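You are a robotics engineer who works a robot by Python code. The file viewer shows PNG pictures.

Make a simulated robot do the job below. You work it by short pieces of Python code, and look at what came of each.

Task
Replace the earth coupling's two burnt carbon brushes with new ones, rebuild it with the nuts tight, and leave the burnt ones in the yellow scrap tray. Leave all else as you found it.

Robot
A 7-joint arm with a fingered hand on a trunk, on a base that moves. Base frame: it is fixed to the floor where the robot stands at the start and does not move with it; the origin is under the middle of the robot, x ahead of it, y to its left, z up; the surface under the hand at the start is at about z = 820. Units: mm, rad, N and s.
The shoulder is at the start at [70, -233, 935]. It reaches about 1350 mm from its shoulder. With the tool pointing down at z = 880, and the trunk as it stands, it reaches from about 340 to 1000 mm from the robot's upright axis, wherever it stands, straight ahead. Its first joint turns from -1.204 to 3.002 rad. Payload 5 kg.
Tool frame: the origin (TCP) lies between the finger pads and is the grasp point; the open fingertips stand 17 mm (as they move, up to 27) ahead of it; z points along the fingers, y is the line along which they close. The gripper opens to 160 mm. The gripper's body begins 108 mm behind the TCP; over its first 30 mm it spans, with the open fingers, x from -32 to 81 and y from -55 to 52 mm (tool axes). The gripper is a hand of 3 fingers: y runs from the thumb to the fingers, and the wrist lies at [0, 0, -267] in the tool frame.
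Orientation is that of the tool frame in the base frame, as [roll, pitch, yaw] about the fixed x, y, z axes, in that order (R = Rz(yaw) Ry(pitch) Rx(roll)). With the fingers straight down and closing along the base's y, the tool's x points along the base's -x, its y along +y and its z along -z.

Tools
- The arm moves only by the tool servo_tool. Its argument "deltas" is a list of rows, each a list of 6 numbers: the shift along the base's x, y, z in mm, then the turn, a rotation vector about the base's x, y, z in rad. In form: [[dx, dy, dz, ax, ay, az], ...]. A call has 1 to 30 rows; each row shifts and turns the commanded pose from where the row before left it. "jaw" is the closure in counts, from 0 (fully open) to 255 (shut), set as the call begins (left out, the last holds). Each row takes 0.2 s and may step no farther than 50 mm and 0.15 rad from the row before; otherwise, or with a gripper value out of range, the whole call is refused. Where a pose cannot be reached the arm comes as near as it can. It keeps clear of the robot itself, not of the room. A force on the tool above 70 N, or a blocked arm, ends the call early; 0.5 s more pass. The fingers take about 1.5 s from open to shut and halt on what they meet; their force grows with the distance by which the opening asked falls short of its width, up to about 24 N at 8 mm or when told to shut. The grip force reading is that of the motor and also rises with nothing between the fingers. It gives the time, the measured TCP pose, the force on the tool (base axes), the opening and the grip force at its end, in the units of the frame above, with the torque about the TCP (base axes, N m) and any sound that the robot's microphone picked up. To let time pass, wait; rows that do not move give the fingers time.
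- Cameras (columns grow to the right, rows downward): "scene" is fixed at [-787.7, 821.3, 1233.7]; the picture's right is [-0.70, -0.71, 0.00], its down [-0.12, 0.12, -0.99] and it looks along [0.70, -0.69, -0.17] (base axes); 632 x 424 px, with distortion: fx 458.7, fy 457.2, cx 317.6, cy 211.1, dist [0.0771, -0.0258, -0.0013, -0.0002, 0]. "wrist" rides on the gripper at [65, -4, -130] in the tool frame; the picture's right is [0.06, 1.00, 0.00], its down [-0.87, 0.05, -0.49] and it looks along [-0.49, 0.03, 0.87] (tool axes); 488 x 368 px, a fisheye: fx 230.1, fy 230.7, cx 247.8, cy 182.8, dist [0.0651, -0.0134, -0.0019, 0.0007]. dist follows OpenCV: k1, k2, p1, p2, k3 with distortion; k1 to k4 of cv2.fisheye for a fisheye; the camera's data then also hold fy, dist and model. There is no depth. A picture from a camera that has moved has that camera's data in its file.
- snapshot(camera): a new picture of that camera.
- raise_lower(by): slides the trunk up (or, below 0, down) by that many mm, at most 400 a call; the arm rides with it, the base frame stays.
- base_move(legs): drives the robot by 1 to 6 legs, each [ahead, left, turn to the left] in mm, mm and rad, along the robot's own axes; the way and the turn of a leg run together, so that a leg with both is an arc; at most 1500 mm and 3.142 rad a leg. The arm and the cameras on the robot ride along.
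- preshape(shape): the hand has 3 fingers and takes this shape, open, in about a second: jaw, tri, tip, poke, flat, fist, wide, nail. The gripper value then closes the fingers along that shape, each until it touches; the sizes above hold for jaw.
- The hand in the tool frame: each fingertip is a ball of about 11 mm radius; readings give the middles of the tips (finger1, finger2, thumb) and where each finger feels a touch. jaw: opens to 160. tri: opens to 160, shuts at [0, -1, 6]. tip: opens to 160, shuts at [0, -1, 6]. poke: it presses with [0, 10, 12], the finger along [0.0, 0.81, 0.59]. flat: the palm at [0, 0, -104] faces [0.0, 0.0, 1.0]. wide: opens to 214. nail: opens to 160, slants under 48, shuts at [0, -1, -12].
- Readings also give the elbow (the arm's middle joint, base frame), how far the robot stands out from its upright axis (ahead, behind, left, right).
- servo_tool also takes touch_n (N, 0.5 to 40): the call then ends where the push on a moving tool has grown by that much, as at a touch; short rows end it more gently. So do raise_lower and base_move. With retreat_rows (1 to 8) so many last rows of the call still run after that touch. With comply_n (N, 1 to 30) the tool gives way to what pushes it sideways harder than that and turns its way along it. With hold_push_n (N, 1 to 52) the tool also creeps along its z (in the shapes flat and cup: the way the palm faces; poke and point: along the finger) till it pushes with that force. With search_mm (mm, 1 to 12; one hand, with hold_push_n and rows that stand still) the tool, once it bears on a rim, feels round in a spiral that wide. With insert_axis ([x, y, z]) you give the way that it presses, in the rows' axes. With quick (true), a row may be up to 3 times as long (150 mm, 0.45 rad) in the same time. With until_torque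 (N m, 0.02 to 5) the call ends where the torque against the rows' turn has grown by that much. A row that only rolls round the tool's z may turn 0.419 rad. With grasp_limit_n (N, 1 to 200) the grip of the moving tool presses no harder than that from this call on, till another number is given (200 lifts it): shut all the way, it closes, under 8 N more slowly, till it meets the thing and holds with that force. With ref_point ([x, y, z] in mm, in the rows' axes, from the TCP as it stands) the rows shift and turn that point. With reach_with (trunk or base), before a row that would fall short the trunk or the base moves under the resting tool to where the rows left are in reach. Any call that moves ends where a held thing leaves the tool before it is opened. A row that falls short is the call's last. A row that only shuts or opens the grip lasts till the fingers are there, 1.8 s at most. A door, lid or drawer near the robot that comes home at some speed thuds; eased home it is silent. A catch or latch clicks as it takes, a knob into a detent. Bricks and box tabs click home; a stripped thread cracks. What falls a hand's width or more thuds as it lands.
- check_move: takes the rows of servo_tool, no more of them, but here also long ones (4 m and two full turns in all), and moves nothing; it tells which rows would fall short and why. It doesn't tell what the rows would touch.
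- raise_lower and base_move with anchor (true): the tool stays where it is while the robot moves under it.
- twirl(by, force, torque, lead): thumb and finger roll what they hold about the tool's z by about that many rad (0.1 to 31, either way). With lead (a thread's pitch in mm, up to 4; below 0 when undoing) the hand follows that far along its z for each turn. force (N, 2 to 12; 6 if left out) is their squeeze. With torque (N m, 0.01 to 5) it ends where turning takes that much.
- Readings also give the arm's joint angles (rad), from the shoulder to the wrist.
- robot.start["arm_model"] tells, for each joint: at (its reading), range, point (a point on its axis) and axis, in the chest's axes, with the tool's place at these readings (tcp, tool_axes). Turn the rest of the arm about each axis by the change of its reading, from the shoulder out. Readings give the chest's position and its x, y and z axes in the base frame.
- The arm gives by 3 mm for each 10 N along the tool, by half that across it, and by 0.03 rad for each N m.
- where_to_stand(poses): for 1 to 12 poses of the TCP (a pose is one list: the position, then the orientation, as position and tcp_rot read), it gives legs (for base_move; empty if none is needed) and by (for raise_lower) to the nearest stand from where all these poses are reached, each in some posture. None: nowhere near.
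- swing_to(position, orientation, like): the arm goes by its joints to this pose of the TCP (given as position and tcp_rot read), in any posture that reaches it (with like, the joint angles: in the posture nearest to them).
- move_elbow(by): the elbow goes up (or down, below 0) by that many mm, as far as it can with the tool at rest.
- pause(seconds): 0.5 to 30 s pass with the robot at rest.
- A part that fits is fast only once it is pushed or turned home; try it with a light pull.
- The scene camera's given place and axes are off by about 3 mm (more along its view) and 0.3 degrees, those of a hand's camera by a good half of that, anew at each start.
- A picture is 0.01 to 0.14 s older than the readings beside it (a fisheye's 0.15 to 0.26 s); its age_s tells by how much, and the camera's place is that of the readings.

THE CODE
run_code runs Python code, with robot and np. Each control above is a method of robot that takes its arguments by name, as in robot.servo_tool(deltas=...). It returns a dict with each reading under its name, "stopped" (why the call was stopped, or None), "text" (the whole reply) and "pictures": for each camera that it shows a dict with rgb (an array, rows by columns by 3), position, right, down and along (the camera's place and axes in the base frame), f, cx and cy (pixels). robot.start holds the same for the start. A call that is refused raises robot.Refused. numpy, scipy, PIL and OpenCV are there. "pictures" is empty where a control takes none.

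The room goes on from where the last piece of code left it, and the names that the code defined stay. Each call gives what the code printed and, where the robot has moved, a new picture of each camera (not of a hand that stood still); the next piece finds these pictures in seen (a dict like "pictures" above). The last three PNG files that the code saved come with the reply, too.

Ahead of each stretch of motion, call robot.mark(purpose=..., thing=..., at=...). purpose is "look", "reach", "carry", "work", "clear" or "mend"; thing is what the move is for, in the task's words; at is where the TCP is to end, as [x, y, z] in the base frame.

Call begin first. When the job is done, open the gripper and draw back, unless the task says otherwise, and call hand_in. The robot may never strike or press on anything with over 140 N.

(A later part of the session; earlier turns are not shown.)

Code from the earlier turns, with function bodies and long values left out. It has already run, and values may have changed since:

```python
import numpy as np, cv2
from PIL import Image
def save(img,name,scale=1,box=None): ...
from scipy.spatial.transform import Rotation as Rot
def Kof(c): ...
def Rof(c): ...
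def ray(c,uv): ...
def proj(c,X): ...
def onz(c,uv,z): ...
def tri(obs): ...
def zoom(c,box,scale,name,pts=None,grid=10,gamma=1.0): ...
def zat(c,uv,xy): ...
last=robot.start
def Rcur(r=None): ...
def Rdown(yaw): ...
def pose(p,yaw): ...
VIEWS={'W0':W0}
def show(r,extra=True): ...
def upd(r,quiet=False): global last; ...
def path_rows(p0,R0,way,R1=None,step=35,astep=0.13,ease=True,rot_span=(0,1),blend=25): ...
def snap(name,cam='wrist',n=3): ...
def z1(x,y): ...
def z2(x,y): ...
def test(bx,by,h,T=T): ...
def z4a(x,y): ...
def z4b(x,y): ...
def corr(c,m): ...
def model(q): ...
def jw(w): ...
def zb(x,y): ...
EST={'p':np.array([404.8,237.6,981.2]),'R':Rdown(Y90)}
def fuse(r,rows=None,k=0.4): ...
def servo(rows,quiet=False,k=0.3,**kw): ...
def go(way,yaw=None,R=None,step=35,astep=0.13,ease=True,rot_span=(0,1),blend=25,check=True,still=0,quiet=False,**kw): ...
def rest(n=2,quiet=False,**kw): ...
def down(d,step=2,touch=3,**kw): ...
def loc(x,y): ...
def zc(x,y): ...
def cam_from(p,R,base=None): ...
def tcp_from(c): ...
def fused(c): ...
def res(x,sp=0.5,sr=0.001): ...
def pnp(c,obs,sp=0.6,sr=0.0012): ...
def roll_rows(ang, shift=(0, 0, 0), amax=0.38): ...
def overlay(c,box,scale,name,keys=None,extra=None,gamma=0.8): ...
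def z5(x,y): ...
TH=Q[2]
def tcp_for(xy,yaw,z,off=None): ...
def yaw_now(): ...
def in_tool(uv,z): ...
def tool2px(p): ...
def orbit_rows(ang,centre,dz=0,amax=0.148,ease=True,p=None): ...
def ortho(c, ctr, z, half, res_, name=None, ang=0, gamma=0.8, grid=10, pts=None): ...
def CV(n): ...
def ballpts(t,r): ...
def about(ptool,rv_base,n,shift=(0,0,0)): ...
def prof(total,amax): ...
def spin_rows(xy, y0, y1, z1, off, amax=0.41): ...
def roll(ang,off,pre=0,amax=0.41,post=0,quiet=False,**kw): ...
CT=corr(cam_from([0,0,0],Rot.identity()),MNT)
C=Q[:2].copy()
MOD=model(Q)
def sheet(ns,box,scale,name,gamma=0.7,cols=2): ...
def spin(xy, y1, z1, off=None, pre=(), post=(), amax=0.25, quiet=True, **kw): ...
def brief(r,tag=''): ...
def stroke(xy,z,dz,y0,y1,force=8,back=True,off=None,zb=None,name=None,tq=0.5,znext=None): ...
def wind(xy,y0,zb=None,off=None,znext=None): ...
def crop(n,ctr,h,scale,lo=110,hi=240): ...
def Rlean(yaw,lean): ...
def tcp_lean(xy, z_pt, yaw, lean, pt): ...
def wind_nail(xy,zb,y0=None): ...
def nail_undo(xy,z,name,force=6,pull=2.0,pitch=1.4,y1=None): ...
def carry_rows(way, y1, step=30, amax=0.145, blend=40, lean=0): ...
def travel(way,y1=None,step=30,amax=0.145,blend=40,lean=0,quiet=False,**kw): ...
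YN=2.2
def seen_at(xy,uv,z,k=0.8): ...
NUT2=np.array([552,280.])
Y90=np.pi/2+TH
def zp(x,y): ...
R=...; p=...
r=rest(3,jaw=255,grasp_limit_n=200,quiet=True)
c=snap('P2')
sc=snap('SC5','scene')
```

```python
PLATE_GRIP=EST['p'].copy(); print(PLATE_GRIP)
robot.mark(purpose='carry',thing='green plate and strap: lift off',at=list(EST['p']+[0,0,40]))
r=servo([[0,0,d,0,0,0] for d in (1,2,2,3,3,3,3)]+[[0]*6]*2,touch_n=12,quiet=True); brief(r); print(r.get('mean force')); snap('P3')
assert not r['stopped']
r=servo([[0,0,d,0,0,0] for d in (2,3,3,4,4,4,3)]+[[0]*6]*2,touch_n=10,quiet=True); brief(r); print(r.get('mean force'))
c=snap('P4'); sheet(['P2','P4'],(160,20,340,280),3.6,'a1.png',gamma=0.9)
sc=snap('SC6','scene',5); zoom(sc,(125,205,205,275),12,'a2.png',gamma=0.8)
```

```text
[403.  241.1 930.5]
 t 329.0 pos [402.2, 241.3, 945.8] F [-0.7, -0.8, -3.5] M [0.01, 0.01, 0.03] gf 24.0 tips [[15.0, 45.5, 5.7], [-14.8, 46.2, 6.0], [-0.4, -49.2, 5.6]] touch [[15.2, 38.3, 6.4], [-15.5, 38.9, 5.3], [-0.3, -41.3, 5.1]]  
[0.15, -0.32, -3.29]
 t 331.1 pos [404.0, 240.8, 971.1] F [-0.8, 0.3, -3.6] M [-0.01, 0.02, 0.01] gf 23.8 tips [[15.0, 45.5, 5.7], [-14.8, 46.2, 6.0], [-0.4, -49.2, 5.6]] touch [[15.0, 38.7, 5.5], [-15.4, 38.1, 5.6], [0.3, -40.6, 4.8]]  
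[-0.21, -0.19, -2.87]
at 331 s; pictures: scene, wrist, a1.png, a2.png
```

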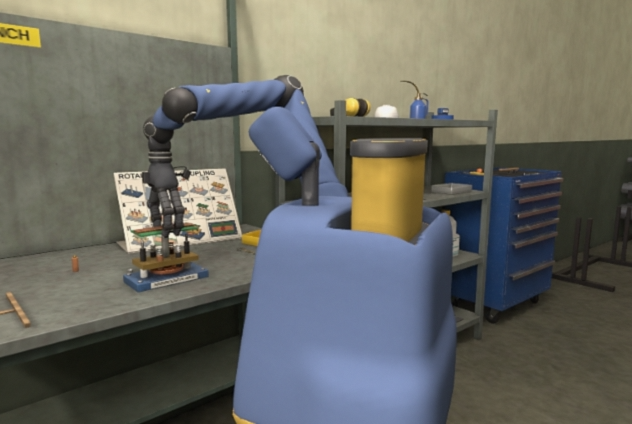

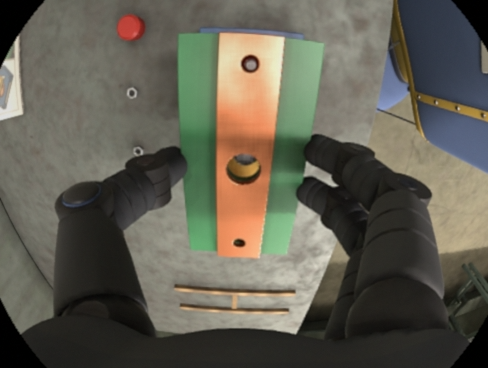

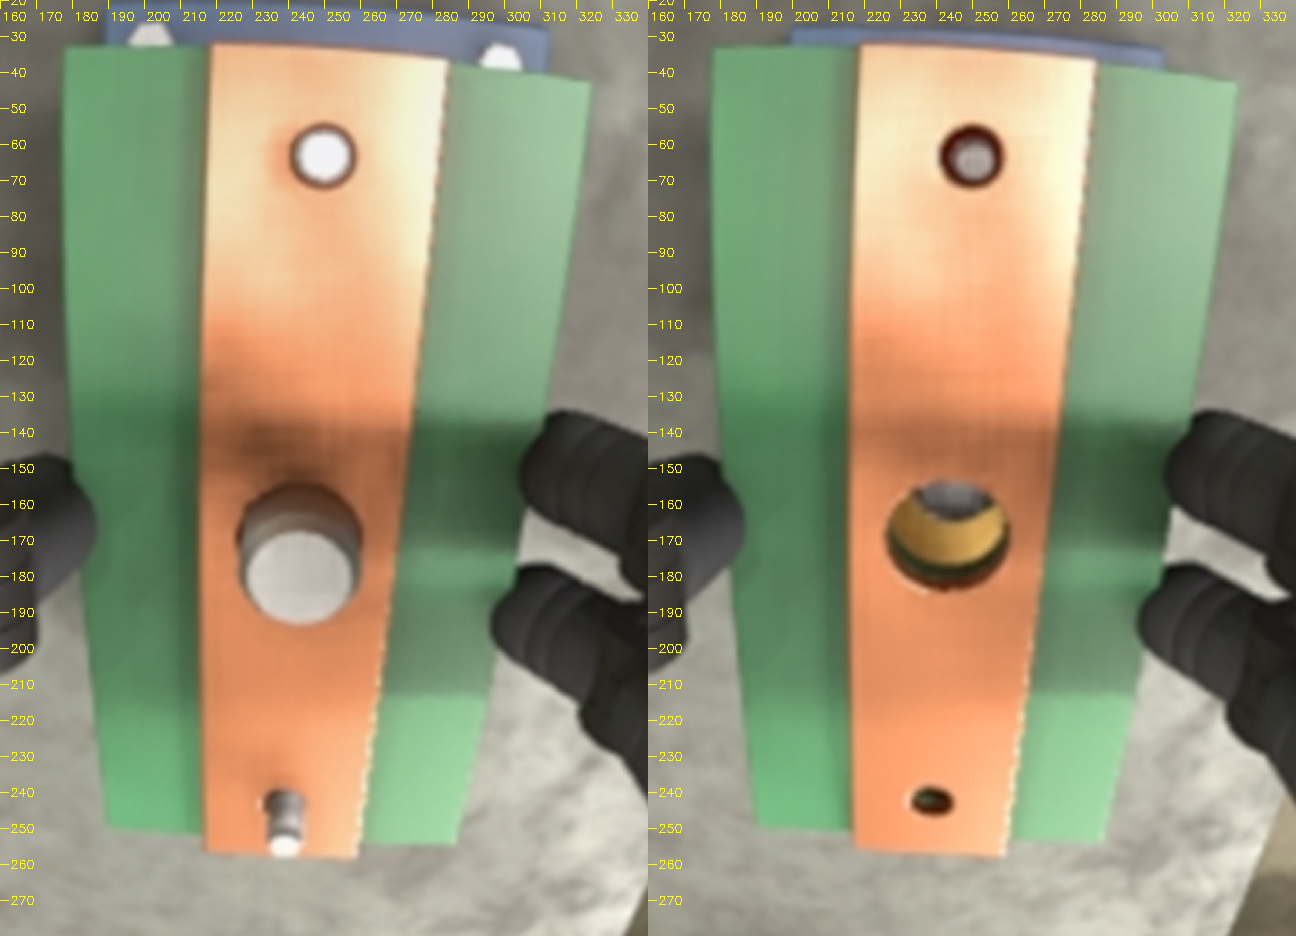

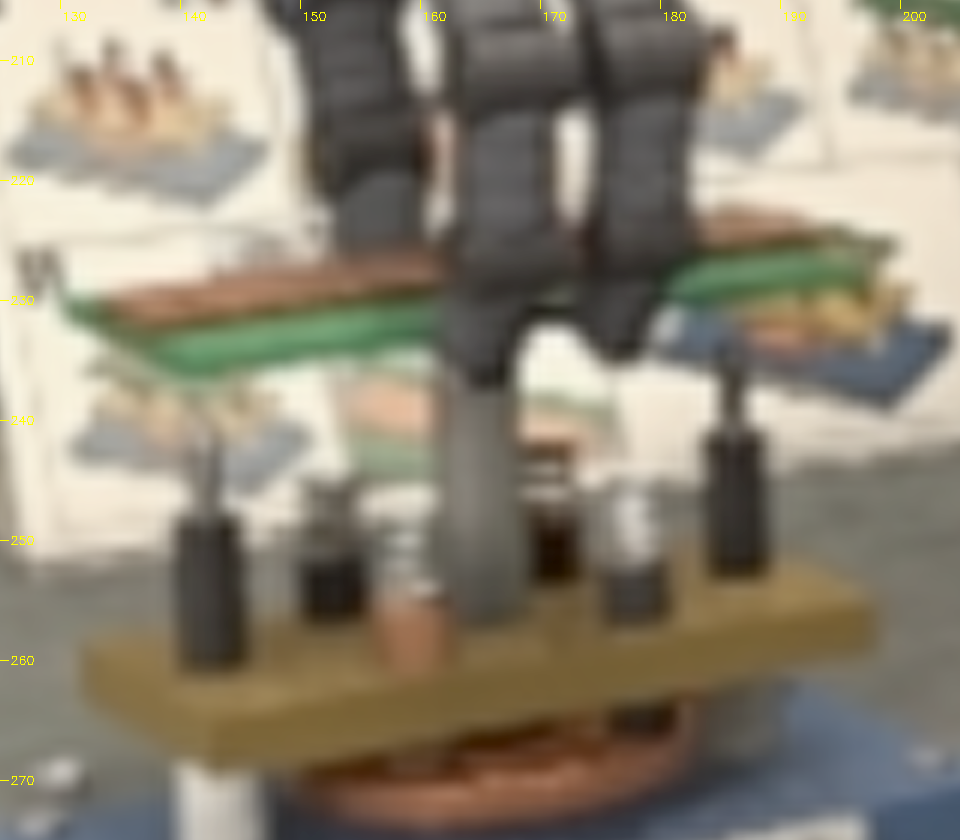

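```python
ims=[ortho(CV(n),(435,622),830,(140,70),0.3,grid=20) for n in ('P4','G0','A2')]
Image.fromarray(np.hstack(ims)).save('a1.png')
for yaw in (Y90,np.pi/2+0.035):
  for x in (365,500):
    d=np.array([x,622,845])-EST['p']
    print(x,robot.check_move(deltas=[[d[0],d[1],0,0,0,yaw-Y90],[0,0,d[2],0,0,0]])['text'].split('\n')[0])
```

```text
365 every row is in reach
500 every row is in reach
365 every row is in reach
500 every row is in reach
at 331 s; pictures: scene, wrist, a1.png
```

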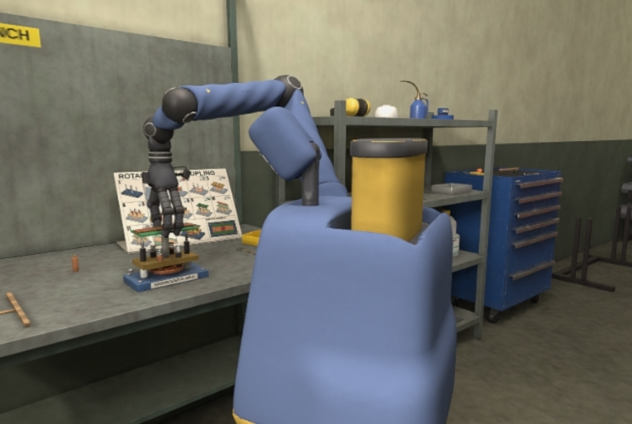

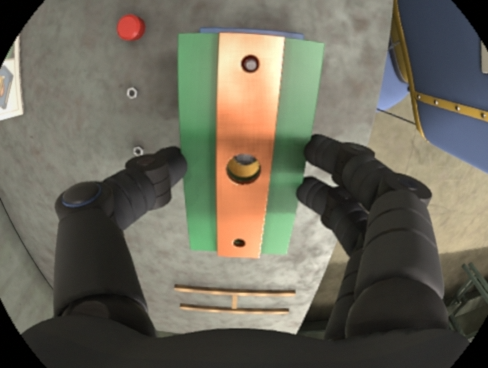

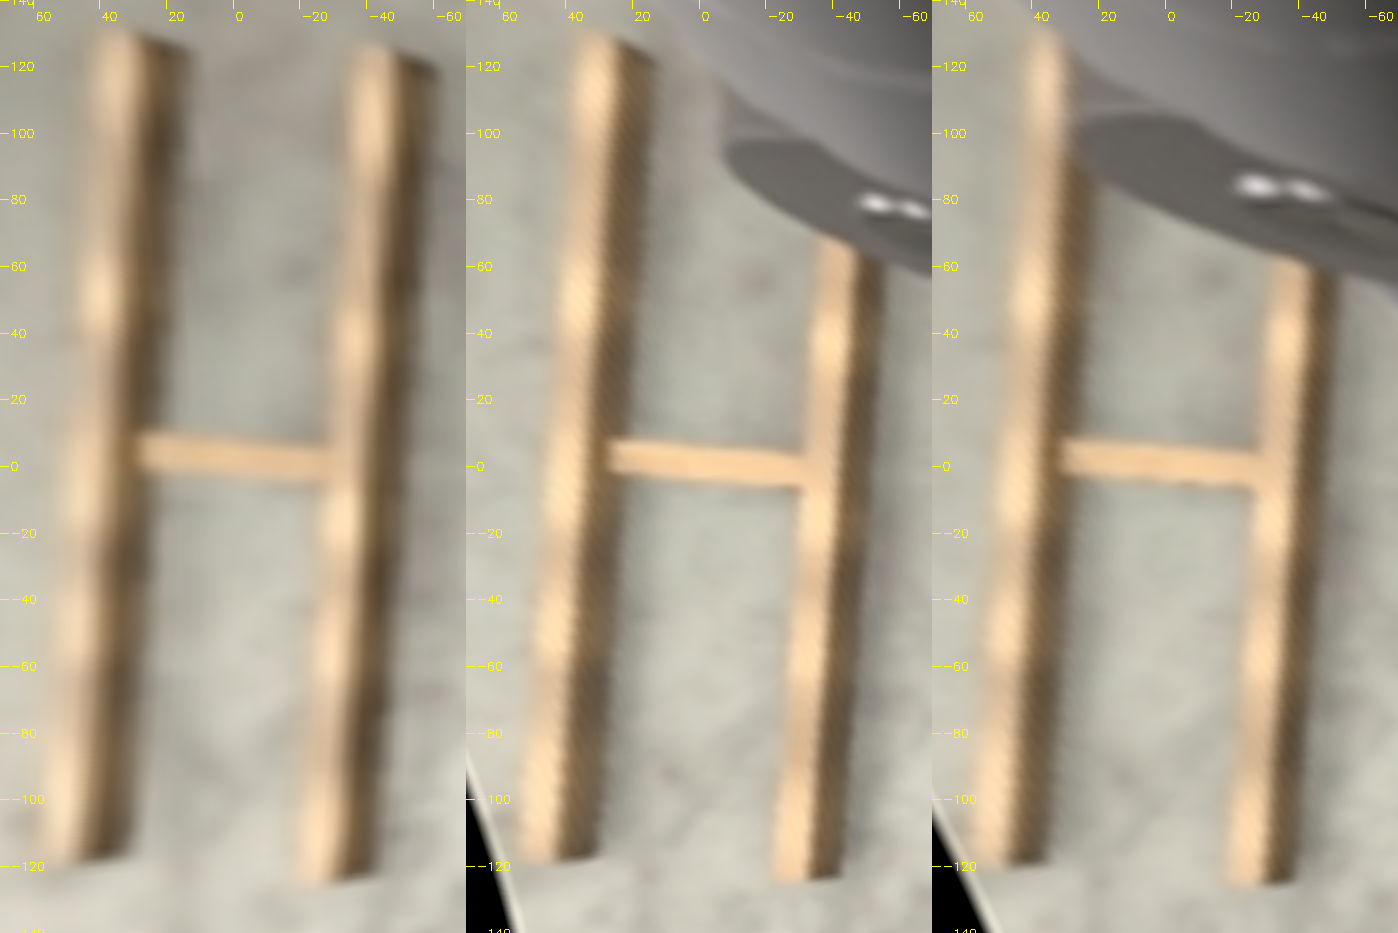

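```python
RACK=np.array([358.5,632.])
robot.mark(purpose='carry',thing='green plate and strap to the wooden rest',at=[RACK[0],RACK[1],840])
p=EST['p'].copy()
travel([p+[0,5,14],[375,470,985],[RACK[0],RACK[1],900],[RACK[0],RACK[1],856]],Y90,step=24,blend=50)
c=snap('P5'); zoom(c,(100,20,400,300),3.6,'a1.png',gamma=0.9)
print(last['joint angles'])
```

```text
travel t 337.2 pos [358.3, 629.9, 856.9] F [0.1, 0.3, -3.0] M [0.0, 0.0, 0.01] gf 24.2 tips [[15.0, 45.5, 5.7], [-14.8, 46.2, 6.0], [-0.4, -49.2, 5.6]] touch [[15.1, 38.5, 5.8], [-15.5, 39.3, 6.2], [-0.3, -41.9, 4.1]]  
[2.323, -0.176, -1.897, 1.52, -1.127, 0.761, 0.637]
at 337 s; pictures: scene, wrist, a1.png
```

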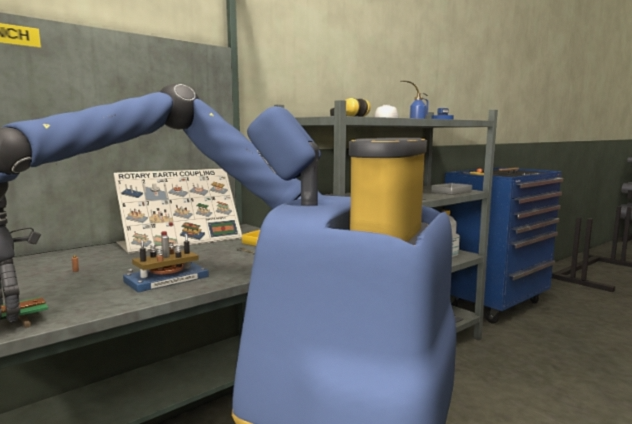

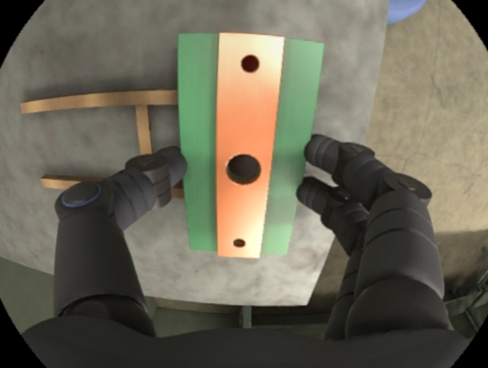

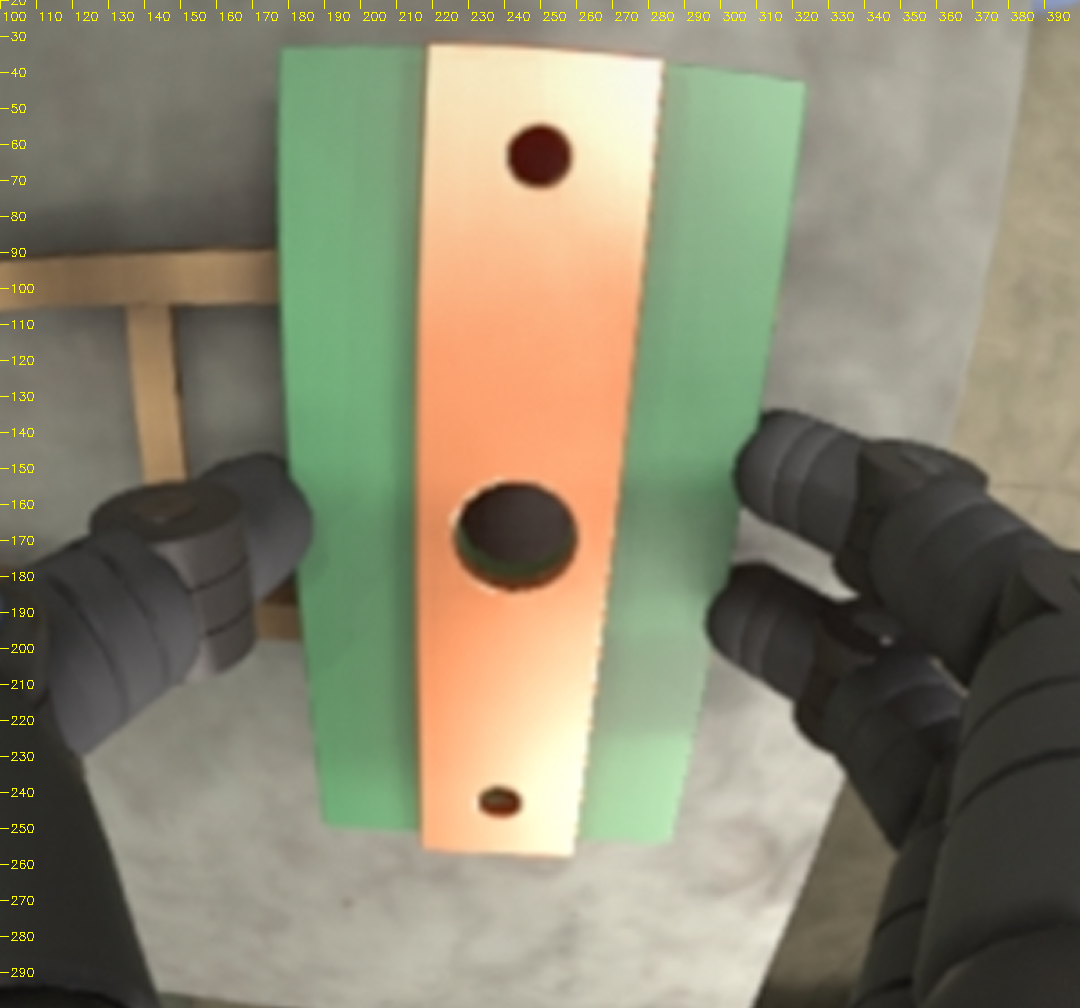

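```python
cc=CV('P5')
print(onz(cc,[(165,89.5),(165,104.5),(178,187.5),(178,197.5),(22,101),(22,111),(41,178),(41,187)],830))
print(onz(cc,[(135.5,110),(148,110)],825))
r=down(22,step=2,touch=4,quiet=True); brief(r)
r=rest(3,quiet=True); print(r.get('mean force'))
c=snap('P6'); zoom(c,(100,20,400,300),3.6,'a1.png',gamma=0.9)
```

```text
[[412.2 581.3 830. ]
 [413.5 591.7 830. ]
 [412.9 658.2 830. ]
 [414.5 667.8 830. ]
 [555.4 569.9 830. ]
 [558.9 578.7 830. ]
 [562.3 647.1 830. ]
 [568.3 657.4 830. ]]
[[439.3 594.6 825. ]
 [429.1 595.5 825. ]]
 t 339.8 pos [359.0, 630.3, 840.9] F [0.6, 0.1, -2.6] M [-0.01, 0.0, -0.01] gf 24.2 tips [[15.0, 45.5, 5.7], [-14.8, 46.2, 6.0], [-0.4, -49.2, 5.6]] touch [[14.6, 38.6, 5.8], [-15.3, 39.2, 6.0], [0.3, -41.1, 4.9]] stopped in row 11: the force on the tool changed by as much as was asked; the commanded pose now lies on the row's line, as far along as the tool got 
[-0.08, -0.11, -2.26]
at 341 s; pictures: scene, wrist, a1.png
```

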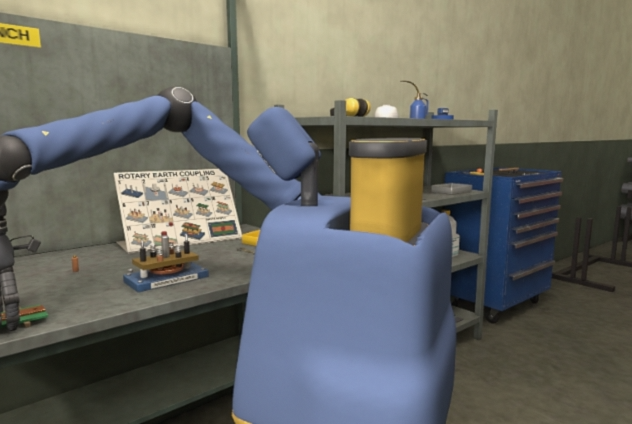

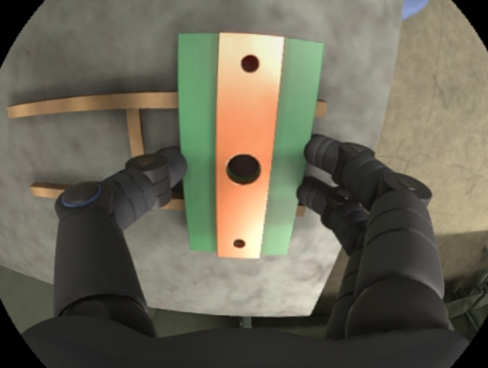

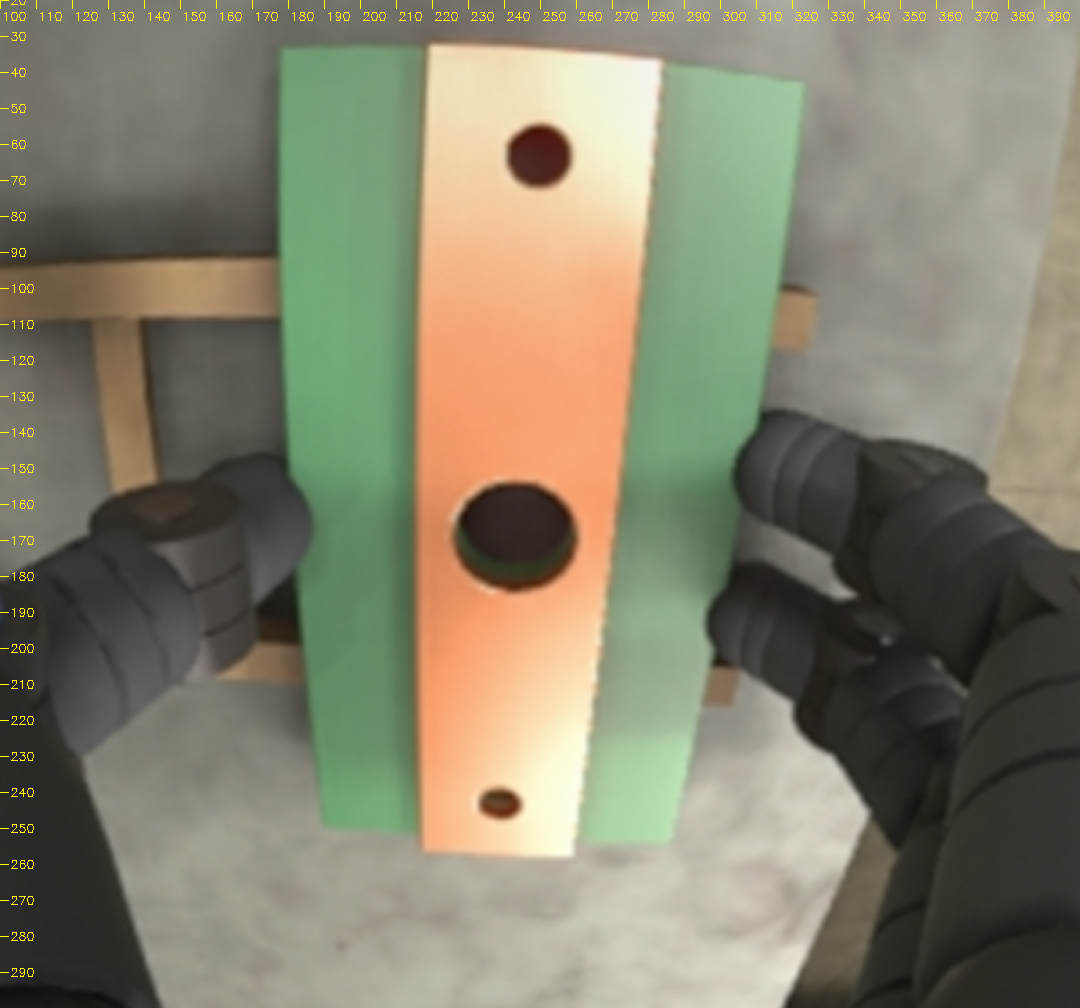

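```python
r=servo([[0,0,-0.6,0,0,0]]*2+[[0]*6]*3,quiet=True); brief(r); print(r.get('mean force'))
robot.mark(purpose='clear',thing='green plate and strap',at=list(EST['p']+[0,0,60]))
r=rest(2,jaw=jw(94),quiet=True); brief(r); RACK_TCP=EST['p'].copy(); print(RACK_TCP)
c=snap('P7'); sheet(['P6','P7'],(160,20,340,280),3.6,'a1.png',gamma=0.9)
```

```text
t 341.6 pos [359.0, 630.4, 840.7] F [-1.9, 0.0, -1.2] M [0.02, 0.02, 0.01] gf 24.1 tips [[15.0, 45.5, 5.7], [-14.8, 46.2, 6.0], [-0.4, -49.2, 5.6]] touch [[15.0, 39.6, 6.0], [-15.4, 38.9, 6.1], [0.4, -41.0, 4.4]]  
[-0.68, 0.89, -0.24]
 t 343.0 pos [360.2, 630.1, 838.4] F [0.2, 0.3, 0.8] M [0.01, 0.04, 0.03] gf 0.0 tips [[15.4, 58.7, 6.2], [-14.8, 59.2, 5.5], [-0.3, -58.8, 5.1]] touch None  
[359.4 630.3 839.5]
at 343 s; pictures: scene, wrist, a1.png
```

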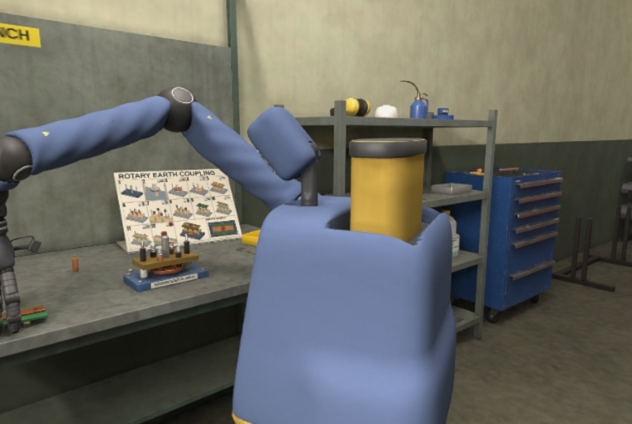

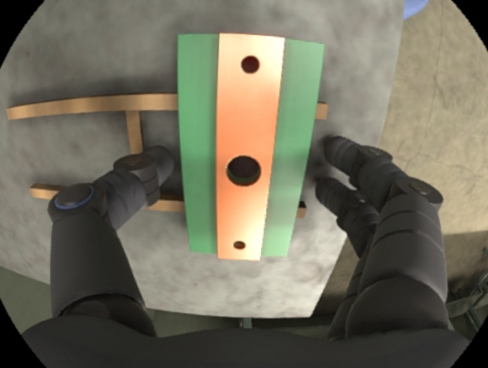

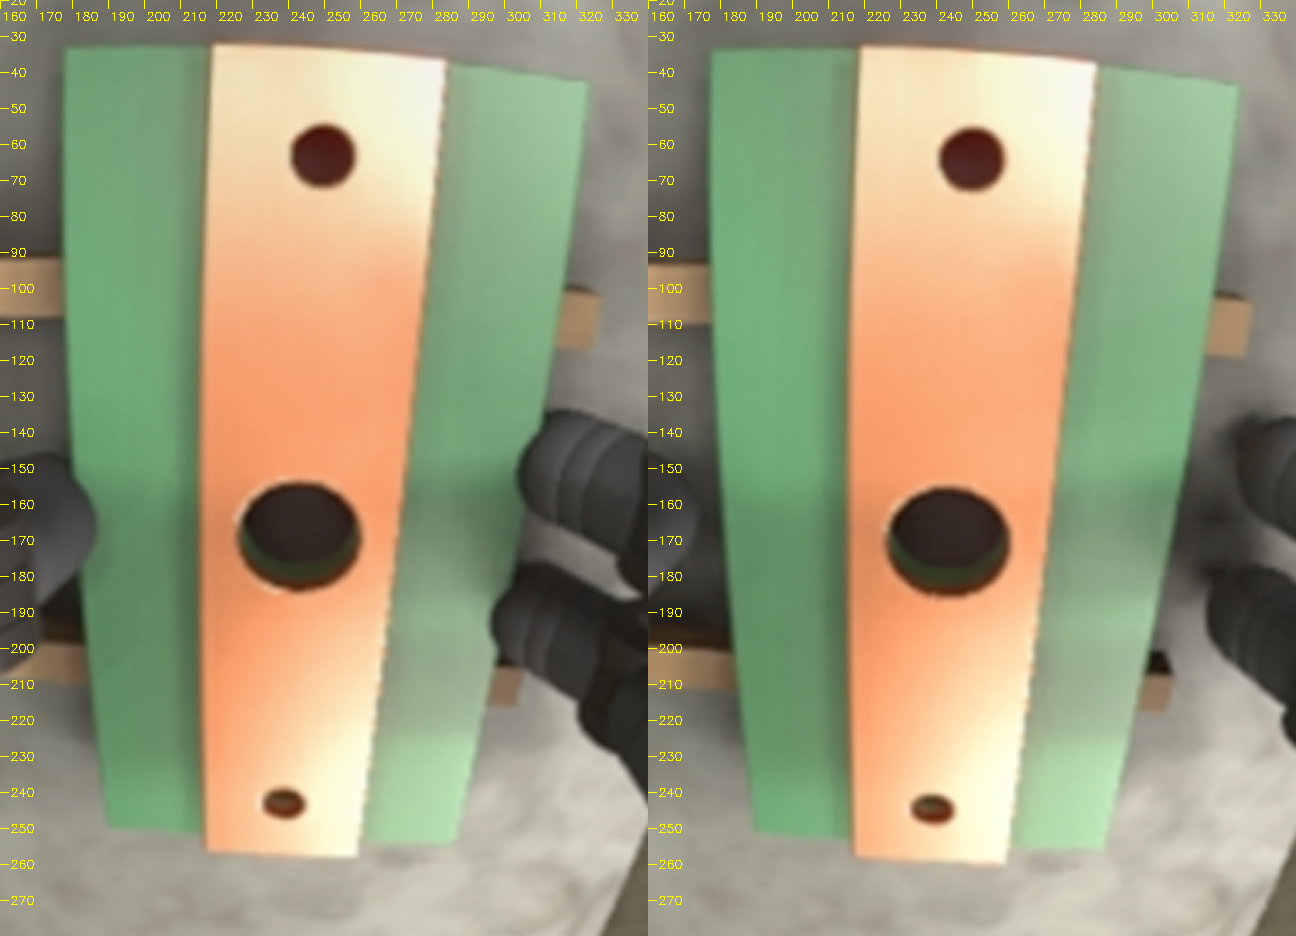

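```python
robot.mark(purpose='reach',thing='spring on the first burnt brush',at=[400,245,985])
p=EST['p'].copy()
travel([p+[0,0,70],[385,450,1000],[400,300,1000]],Y90,step=35,blend=60)
snap('Q0')
travel([[402,240,985]],Y90,step=25)
c=snap('Q1'); sheet(['Q0'],(170,0,330,220),5,'a1.png',gamma=0.8,cols=1); zoom(c,(185,30,315,230),6,'a2.png',gamma=0.8)
sc=snap('SC7','scene',6); zoom(sc,(130,225,200,280),16,'a3.png',gamma=0.8)
```

```text
travel t 346.8 pos [398.6, 302.7, 999.7] F [-0.8, -0.2, 0.1] M [-0.02, 0.01, 0.02] gf 0.0 tips [[15.2, 57.5, 7.2], [-15.2, 58.1, 5.7], [-0.3, -58.8, 5.1]] touch None  
travel t 348.8 pos [401.4, 240.5, 983.7] F [0.2, 0.4, -0.5] M [0.0, -0.01, 0.02] gf 0.1 tips [[15.2, 57.5, 7.2], [-15.2, 58.1, 5.7], [-0.3, -58.8, 5.1]] touch None
at 349 s; pictures: scene, wrist, a1.png, a2.png, a3.png
```

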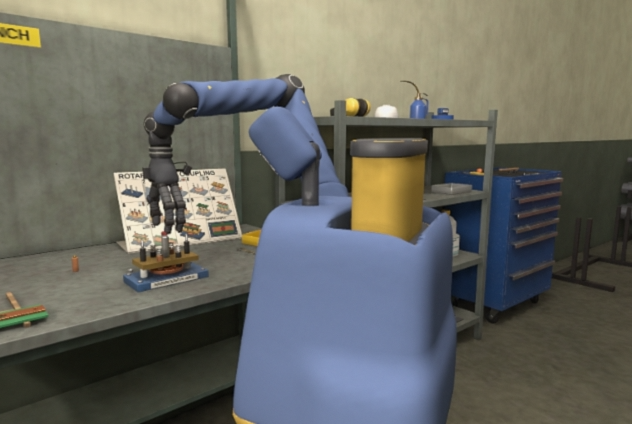

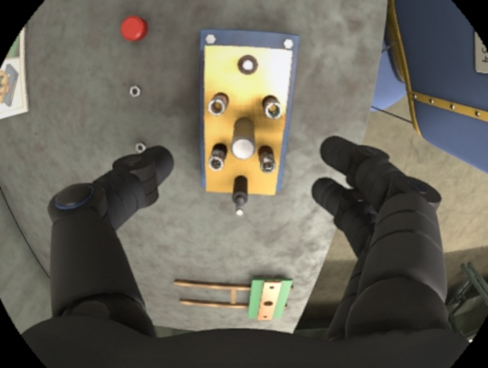

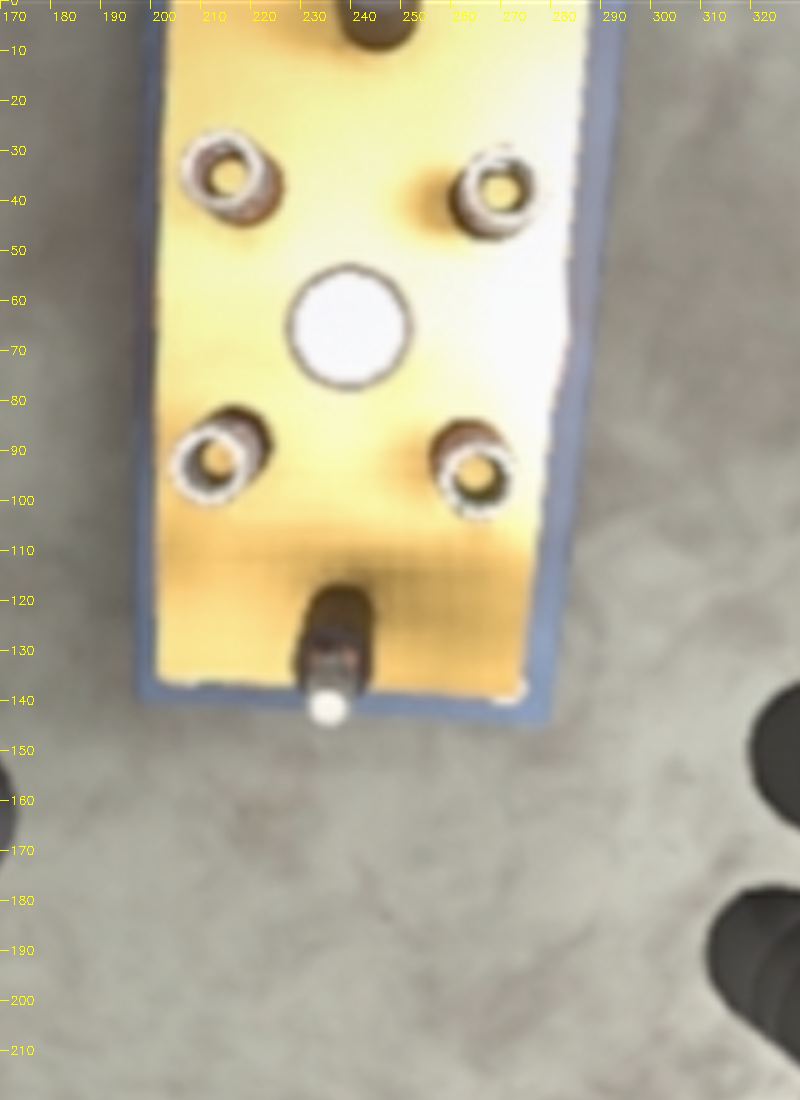

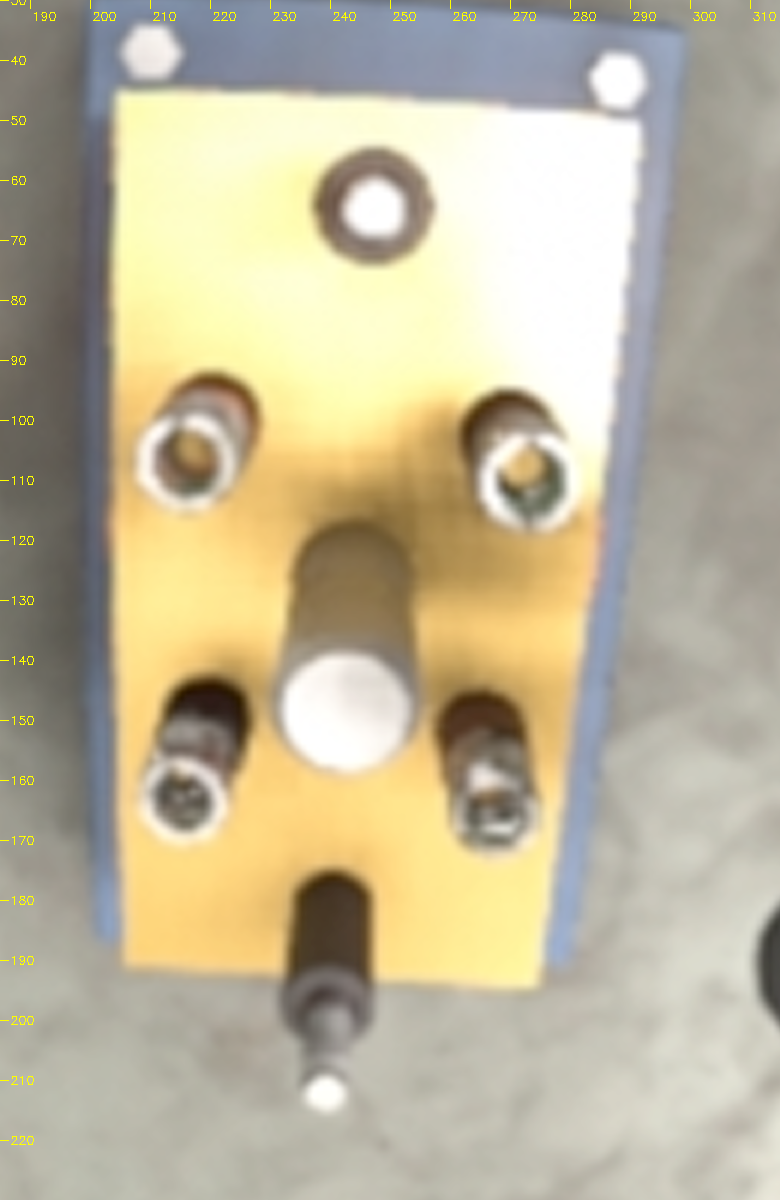

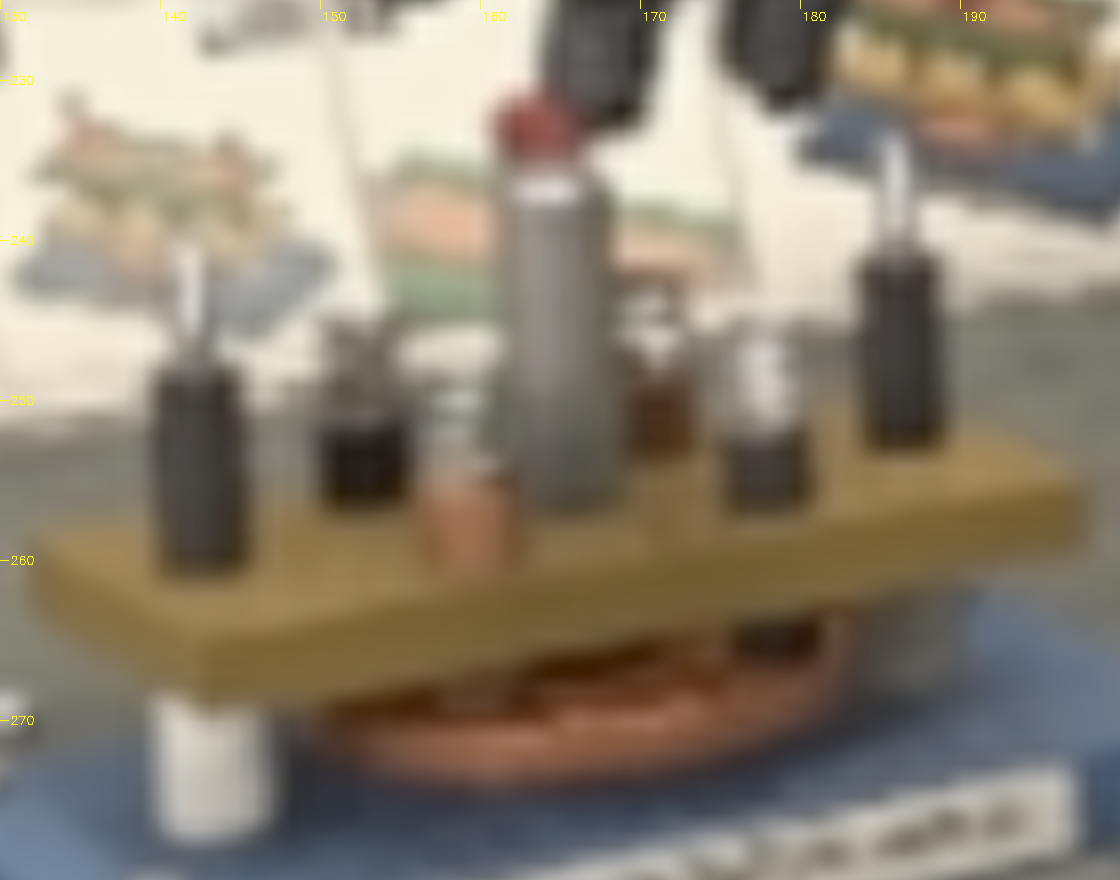

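```python
def q1(x,y): return (185+x/6,30+y/6)
def q0(x,y): return (170+x/5,y/5)
def L3(x,y,z): return np.r_[loc(x,y),z]
def toloc(X): return np.r_[Rot.from_euler('z',-TH).apply([X[0]-C[0],X[1]-C[1],0])[:2],X[2]]
MOD['studR']=L3(0,-62,946.8); MOD['studL']=L3(0,62,946.8); MOD['spindle']=L3(0,0,948.5)
c1,p1,R1=pnp(VIEWS['Q1'],[('bolt_br',q1(151,53)),('bolt_fr',q1(618,81)),('studR',q1(374,207)),('spindle',q1(346,712)),('studL',q1(325,1093))])
c0,p0_,R0_=pnp(VIEWS['Q0'],[('spindle',q0(350,328)),('studL',q0(328,706))])
for n,a,b in [('spindle',(346,712),(350,328)),('studL',(325,1093),(328,706)),('sprBR',(186,460),(223,170)),('sprFR',(528,482),(501,185)),('sprBL',(184,799),(212,463)),('sprFL',(493,812),(478,482)),('pinBR',(190,449),(229,177)),('pinFR',(523,467),(501,192)),('holderBL',(122,966),(155,682)),('holderFL',(541,989),(526,701))]:
    X_,e=tri([(c1,q1(*a)),(c0,q0(*b))]); print(n,toloc(X_),e)
print('holder',[toloc(x) for x in onz(c1,[q1(114,90),q1(641,120),q1(122,966),q1(541,989)],888)])
sc=VIEWS['SC7']
for n,xy,vs in [('FL',loc(-23,23),[(159.4,248.3),(159.4,254.6),(159.4,260.2)]),('FR',loc(-23,-23),[(178,245.3),(178,251.3),(178,256.4)]),('BL',loc(23,23),[(152.7,245),(152.7,251),(152.7,256)]),('spindle',loc(0,0),[(164.7,235.8),(165,256.3)]),('spacerL',loc(0,62),[(142.3,247.8),(142.6,260.2)])]:
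    print(n,[toloc(zat(sc,v,xy)) for v in vs])
ims=[ortho(c_,C,z,(45,45),0.15,ang=TH,grid=5) for c_,z in ((c0,918),(c1,888))]
Image.fromarray(np.hstack(ims)).save('a1.png')
```

```text
pnp rms px 0.17 tcp [401.3 240.1 984.2]
pnp rms px 0.32 tcp [ 399.4  301.8 1000.3]
spindle [ -0.1   0.4 947.6] [array([ 0.1, -0. ]), array([-0.1,  0. ])]
studL [  0.1  61.6 947. ] [array([ 0., -0.]), array([-0.,  0.])]
sprBR [ 24.1 -25.9 920.3] [array([ 0.3, -0. ]), array([-0.3,  0. ])]
sprFR [-23.3 -25.8 922.1] [array([-0.3,  0. ]), array([ 0.3, -0. ])]
sprBL [ 23.9  25.4 923.1] [array([ 0.2, -0. ]), array([-0.2,  0. ])]
sprFL [-23.7  26.5 919.5] [array([-0.,  0.]), array([ 0., -0.])]
pinBR [ 24.6 -25.7 910.9] [array([ 0.5, -0. ]), array([-0.5,  0. ])]
pinFR [-24.  -25.8 910.9] [array([ 0., -0.]), array([-0.,  0.])]
holderBL [ 41.2  79.1 886.7] [array([-0.1,  0. ]), array([ 0.1, -0. ])]
holderFL [-40.8  77.4 889.8] [array([0.3, 0. ]), array([-0.3,  0. ])]
holder [array([ 41. , -78.3, 888. ]), array([-39.9, -78.5, 888. ]), array([ 40.9,  78.3, 888. ]), array([-40.8,  78.5, 888. ])]
FL [array([-20. ,  30.9, 917.9]), array([-19.7,  31.7, 900.3]), array([-19.4,  32.5, 884.6])]
FR [array([-21.9, -20.5, 918.2]), array([-21.6, -19.7, 901. ]), array([-21.3, -19.1, 886.3])]
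BL [array([ 26.1,  31.3, 918.5]), array([ 26.4,  32.2, 901.3]), array([ 26.6,  32.9, 886.9])]
spindle [array([  2.3,   5.7, 945.2]), array([  3.1,   7.8, 886.4])]
spacerL [array([  2.1,  68.1, 921.4]), array([  2.5,  69.3, 886.8])]
at 349 s; pictures: a1.png
```

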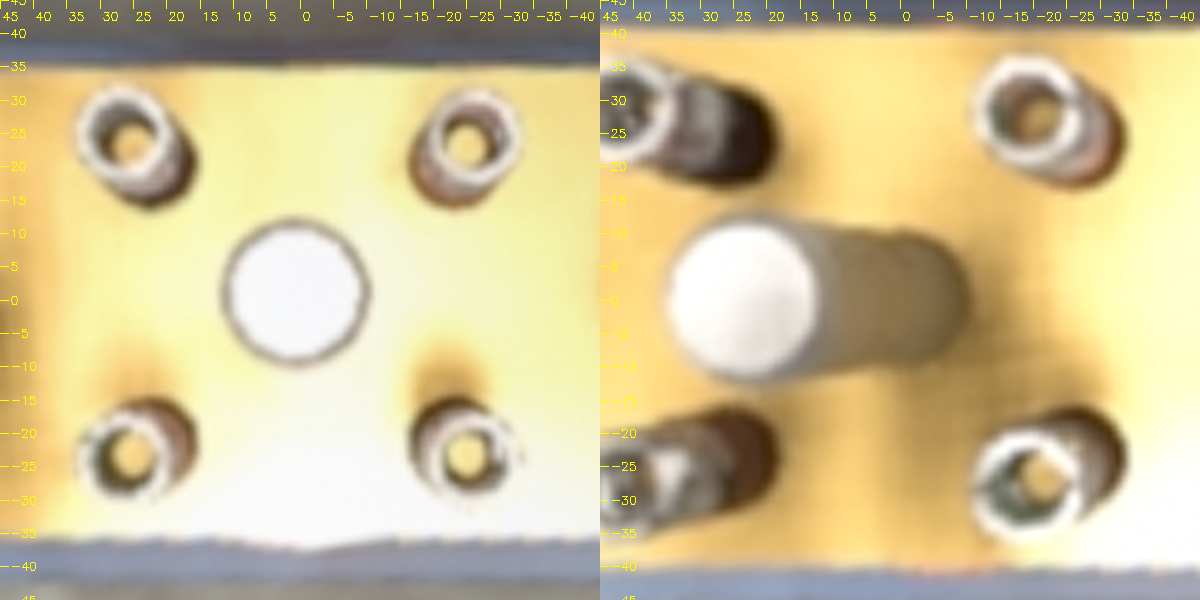

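```python
def onx(uv,x):
    d=ray(CT,[uv])[0]; t=(x-CT['position'][0])/d[0]; return CT['position']+t*d
sheet(['G5','C24','P1','B2'],(40,120,460,260),3.3,'a1.png',gamma=0.55,cols=1)
sc=VIEWS['SC3']; zoom(sc,(150,165,220,245),12,'a2.png',gamma=0.6)
print([ (n,VIEWS[n]['tips']) for n in ['G5','C24','P1','B2']], VIEWS['SC3']['tcp'])
```

```text
[('G5', [[15.1, 20.4, -12.3], [-14.5, 20.1, -12.0], [0.3, -21.8, -12.8]]), ('C24', [[15.4, 20.2, 6.4], [-14.7, 20.8, 5.6], [-0.1, -22.3, 5.0]]), ('P1', [[14.8, 57.8, 5.9], [-14.8, 59.0, 7.1], [0.0, -60.3, 4.7]]), ('B2', [[14.8, 18.0, 6.7], [-14.2, 22.6, 6.8], [-0.5, -24.4, 4.6]])] [405.3 173.4 951.5]
at 349 s; pictures: a1.png, a2.png
```

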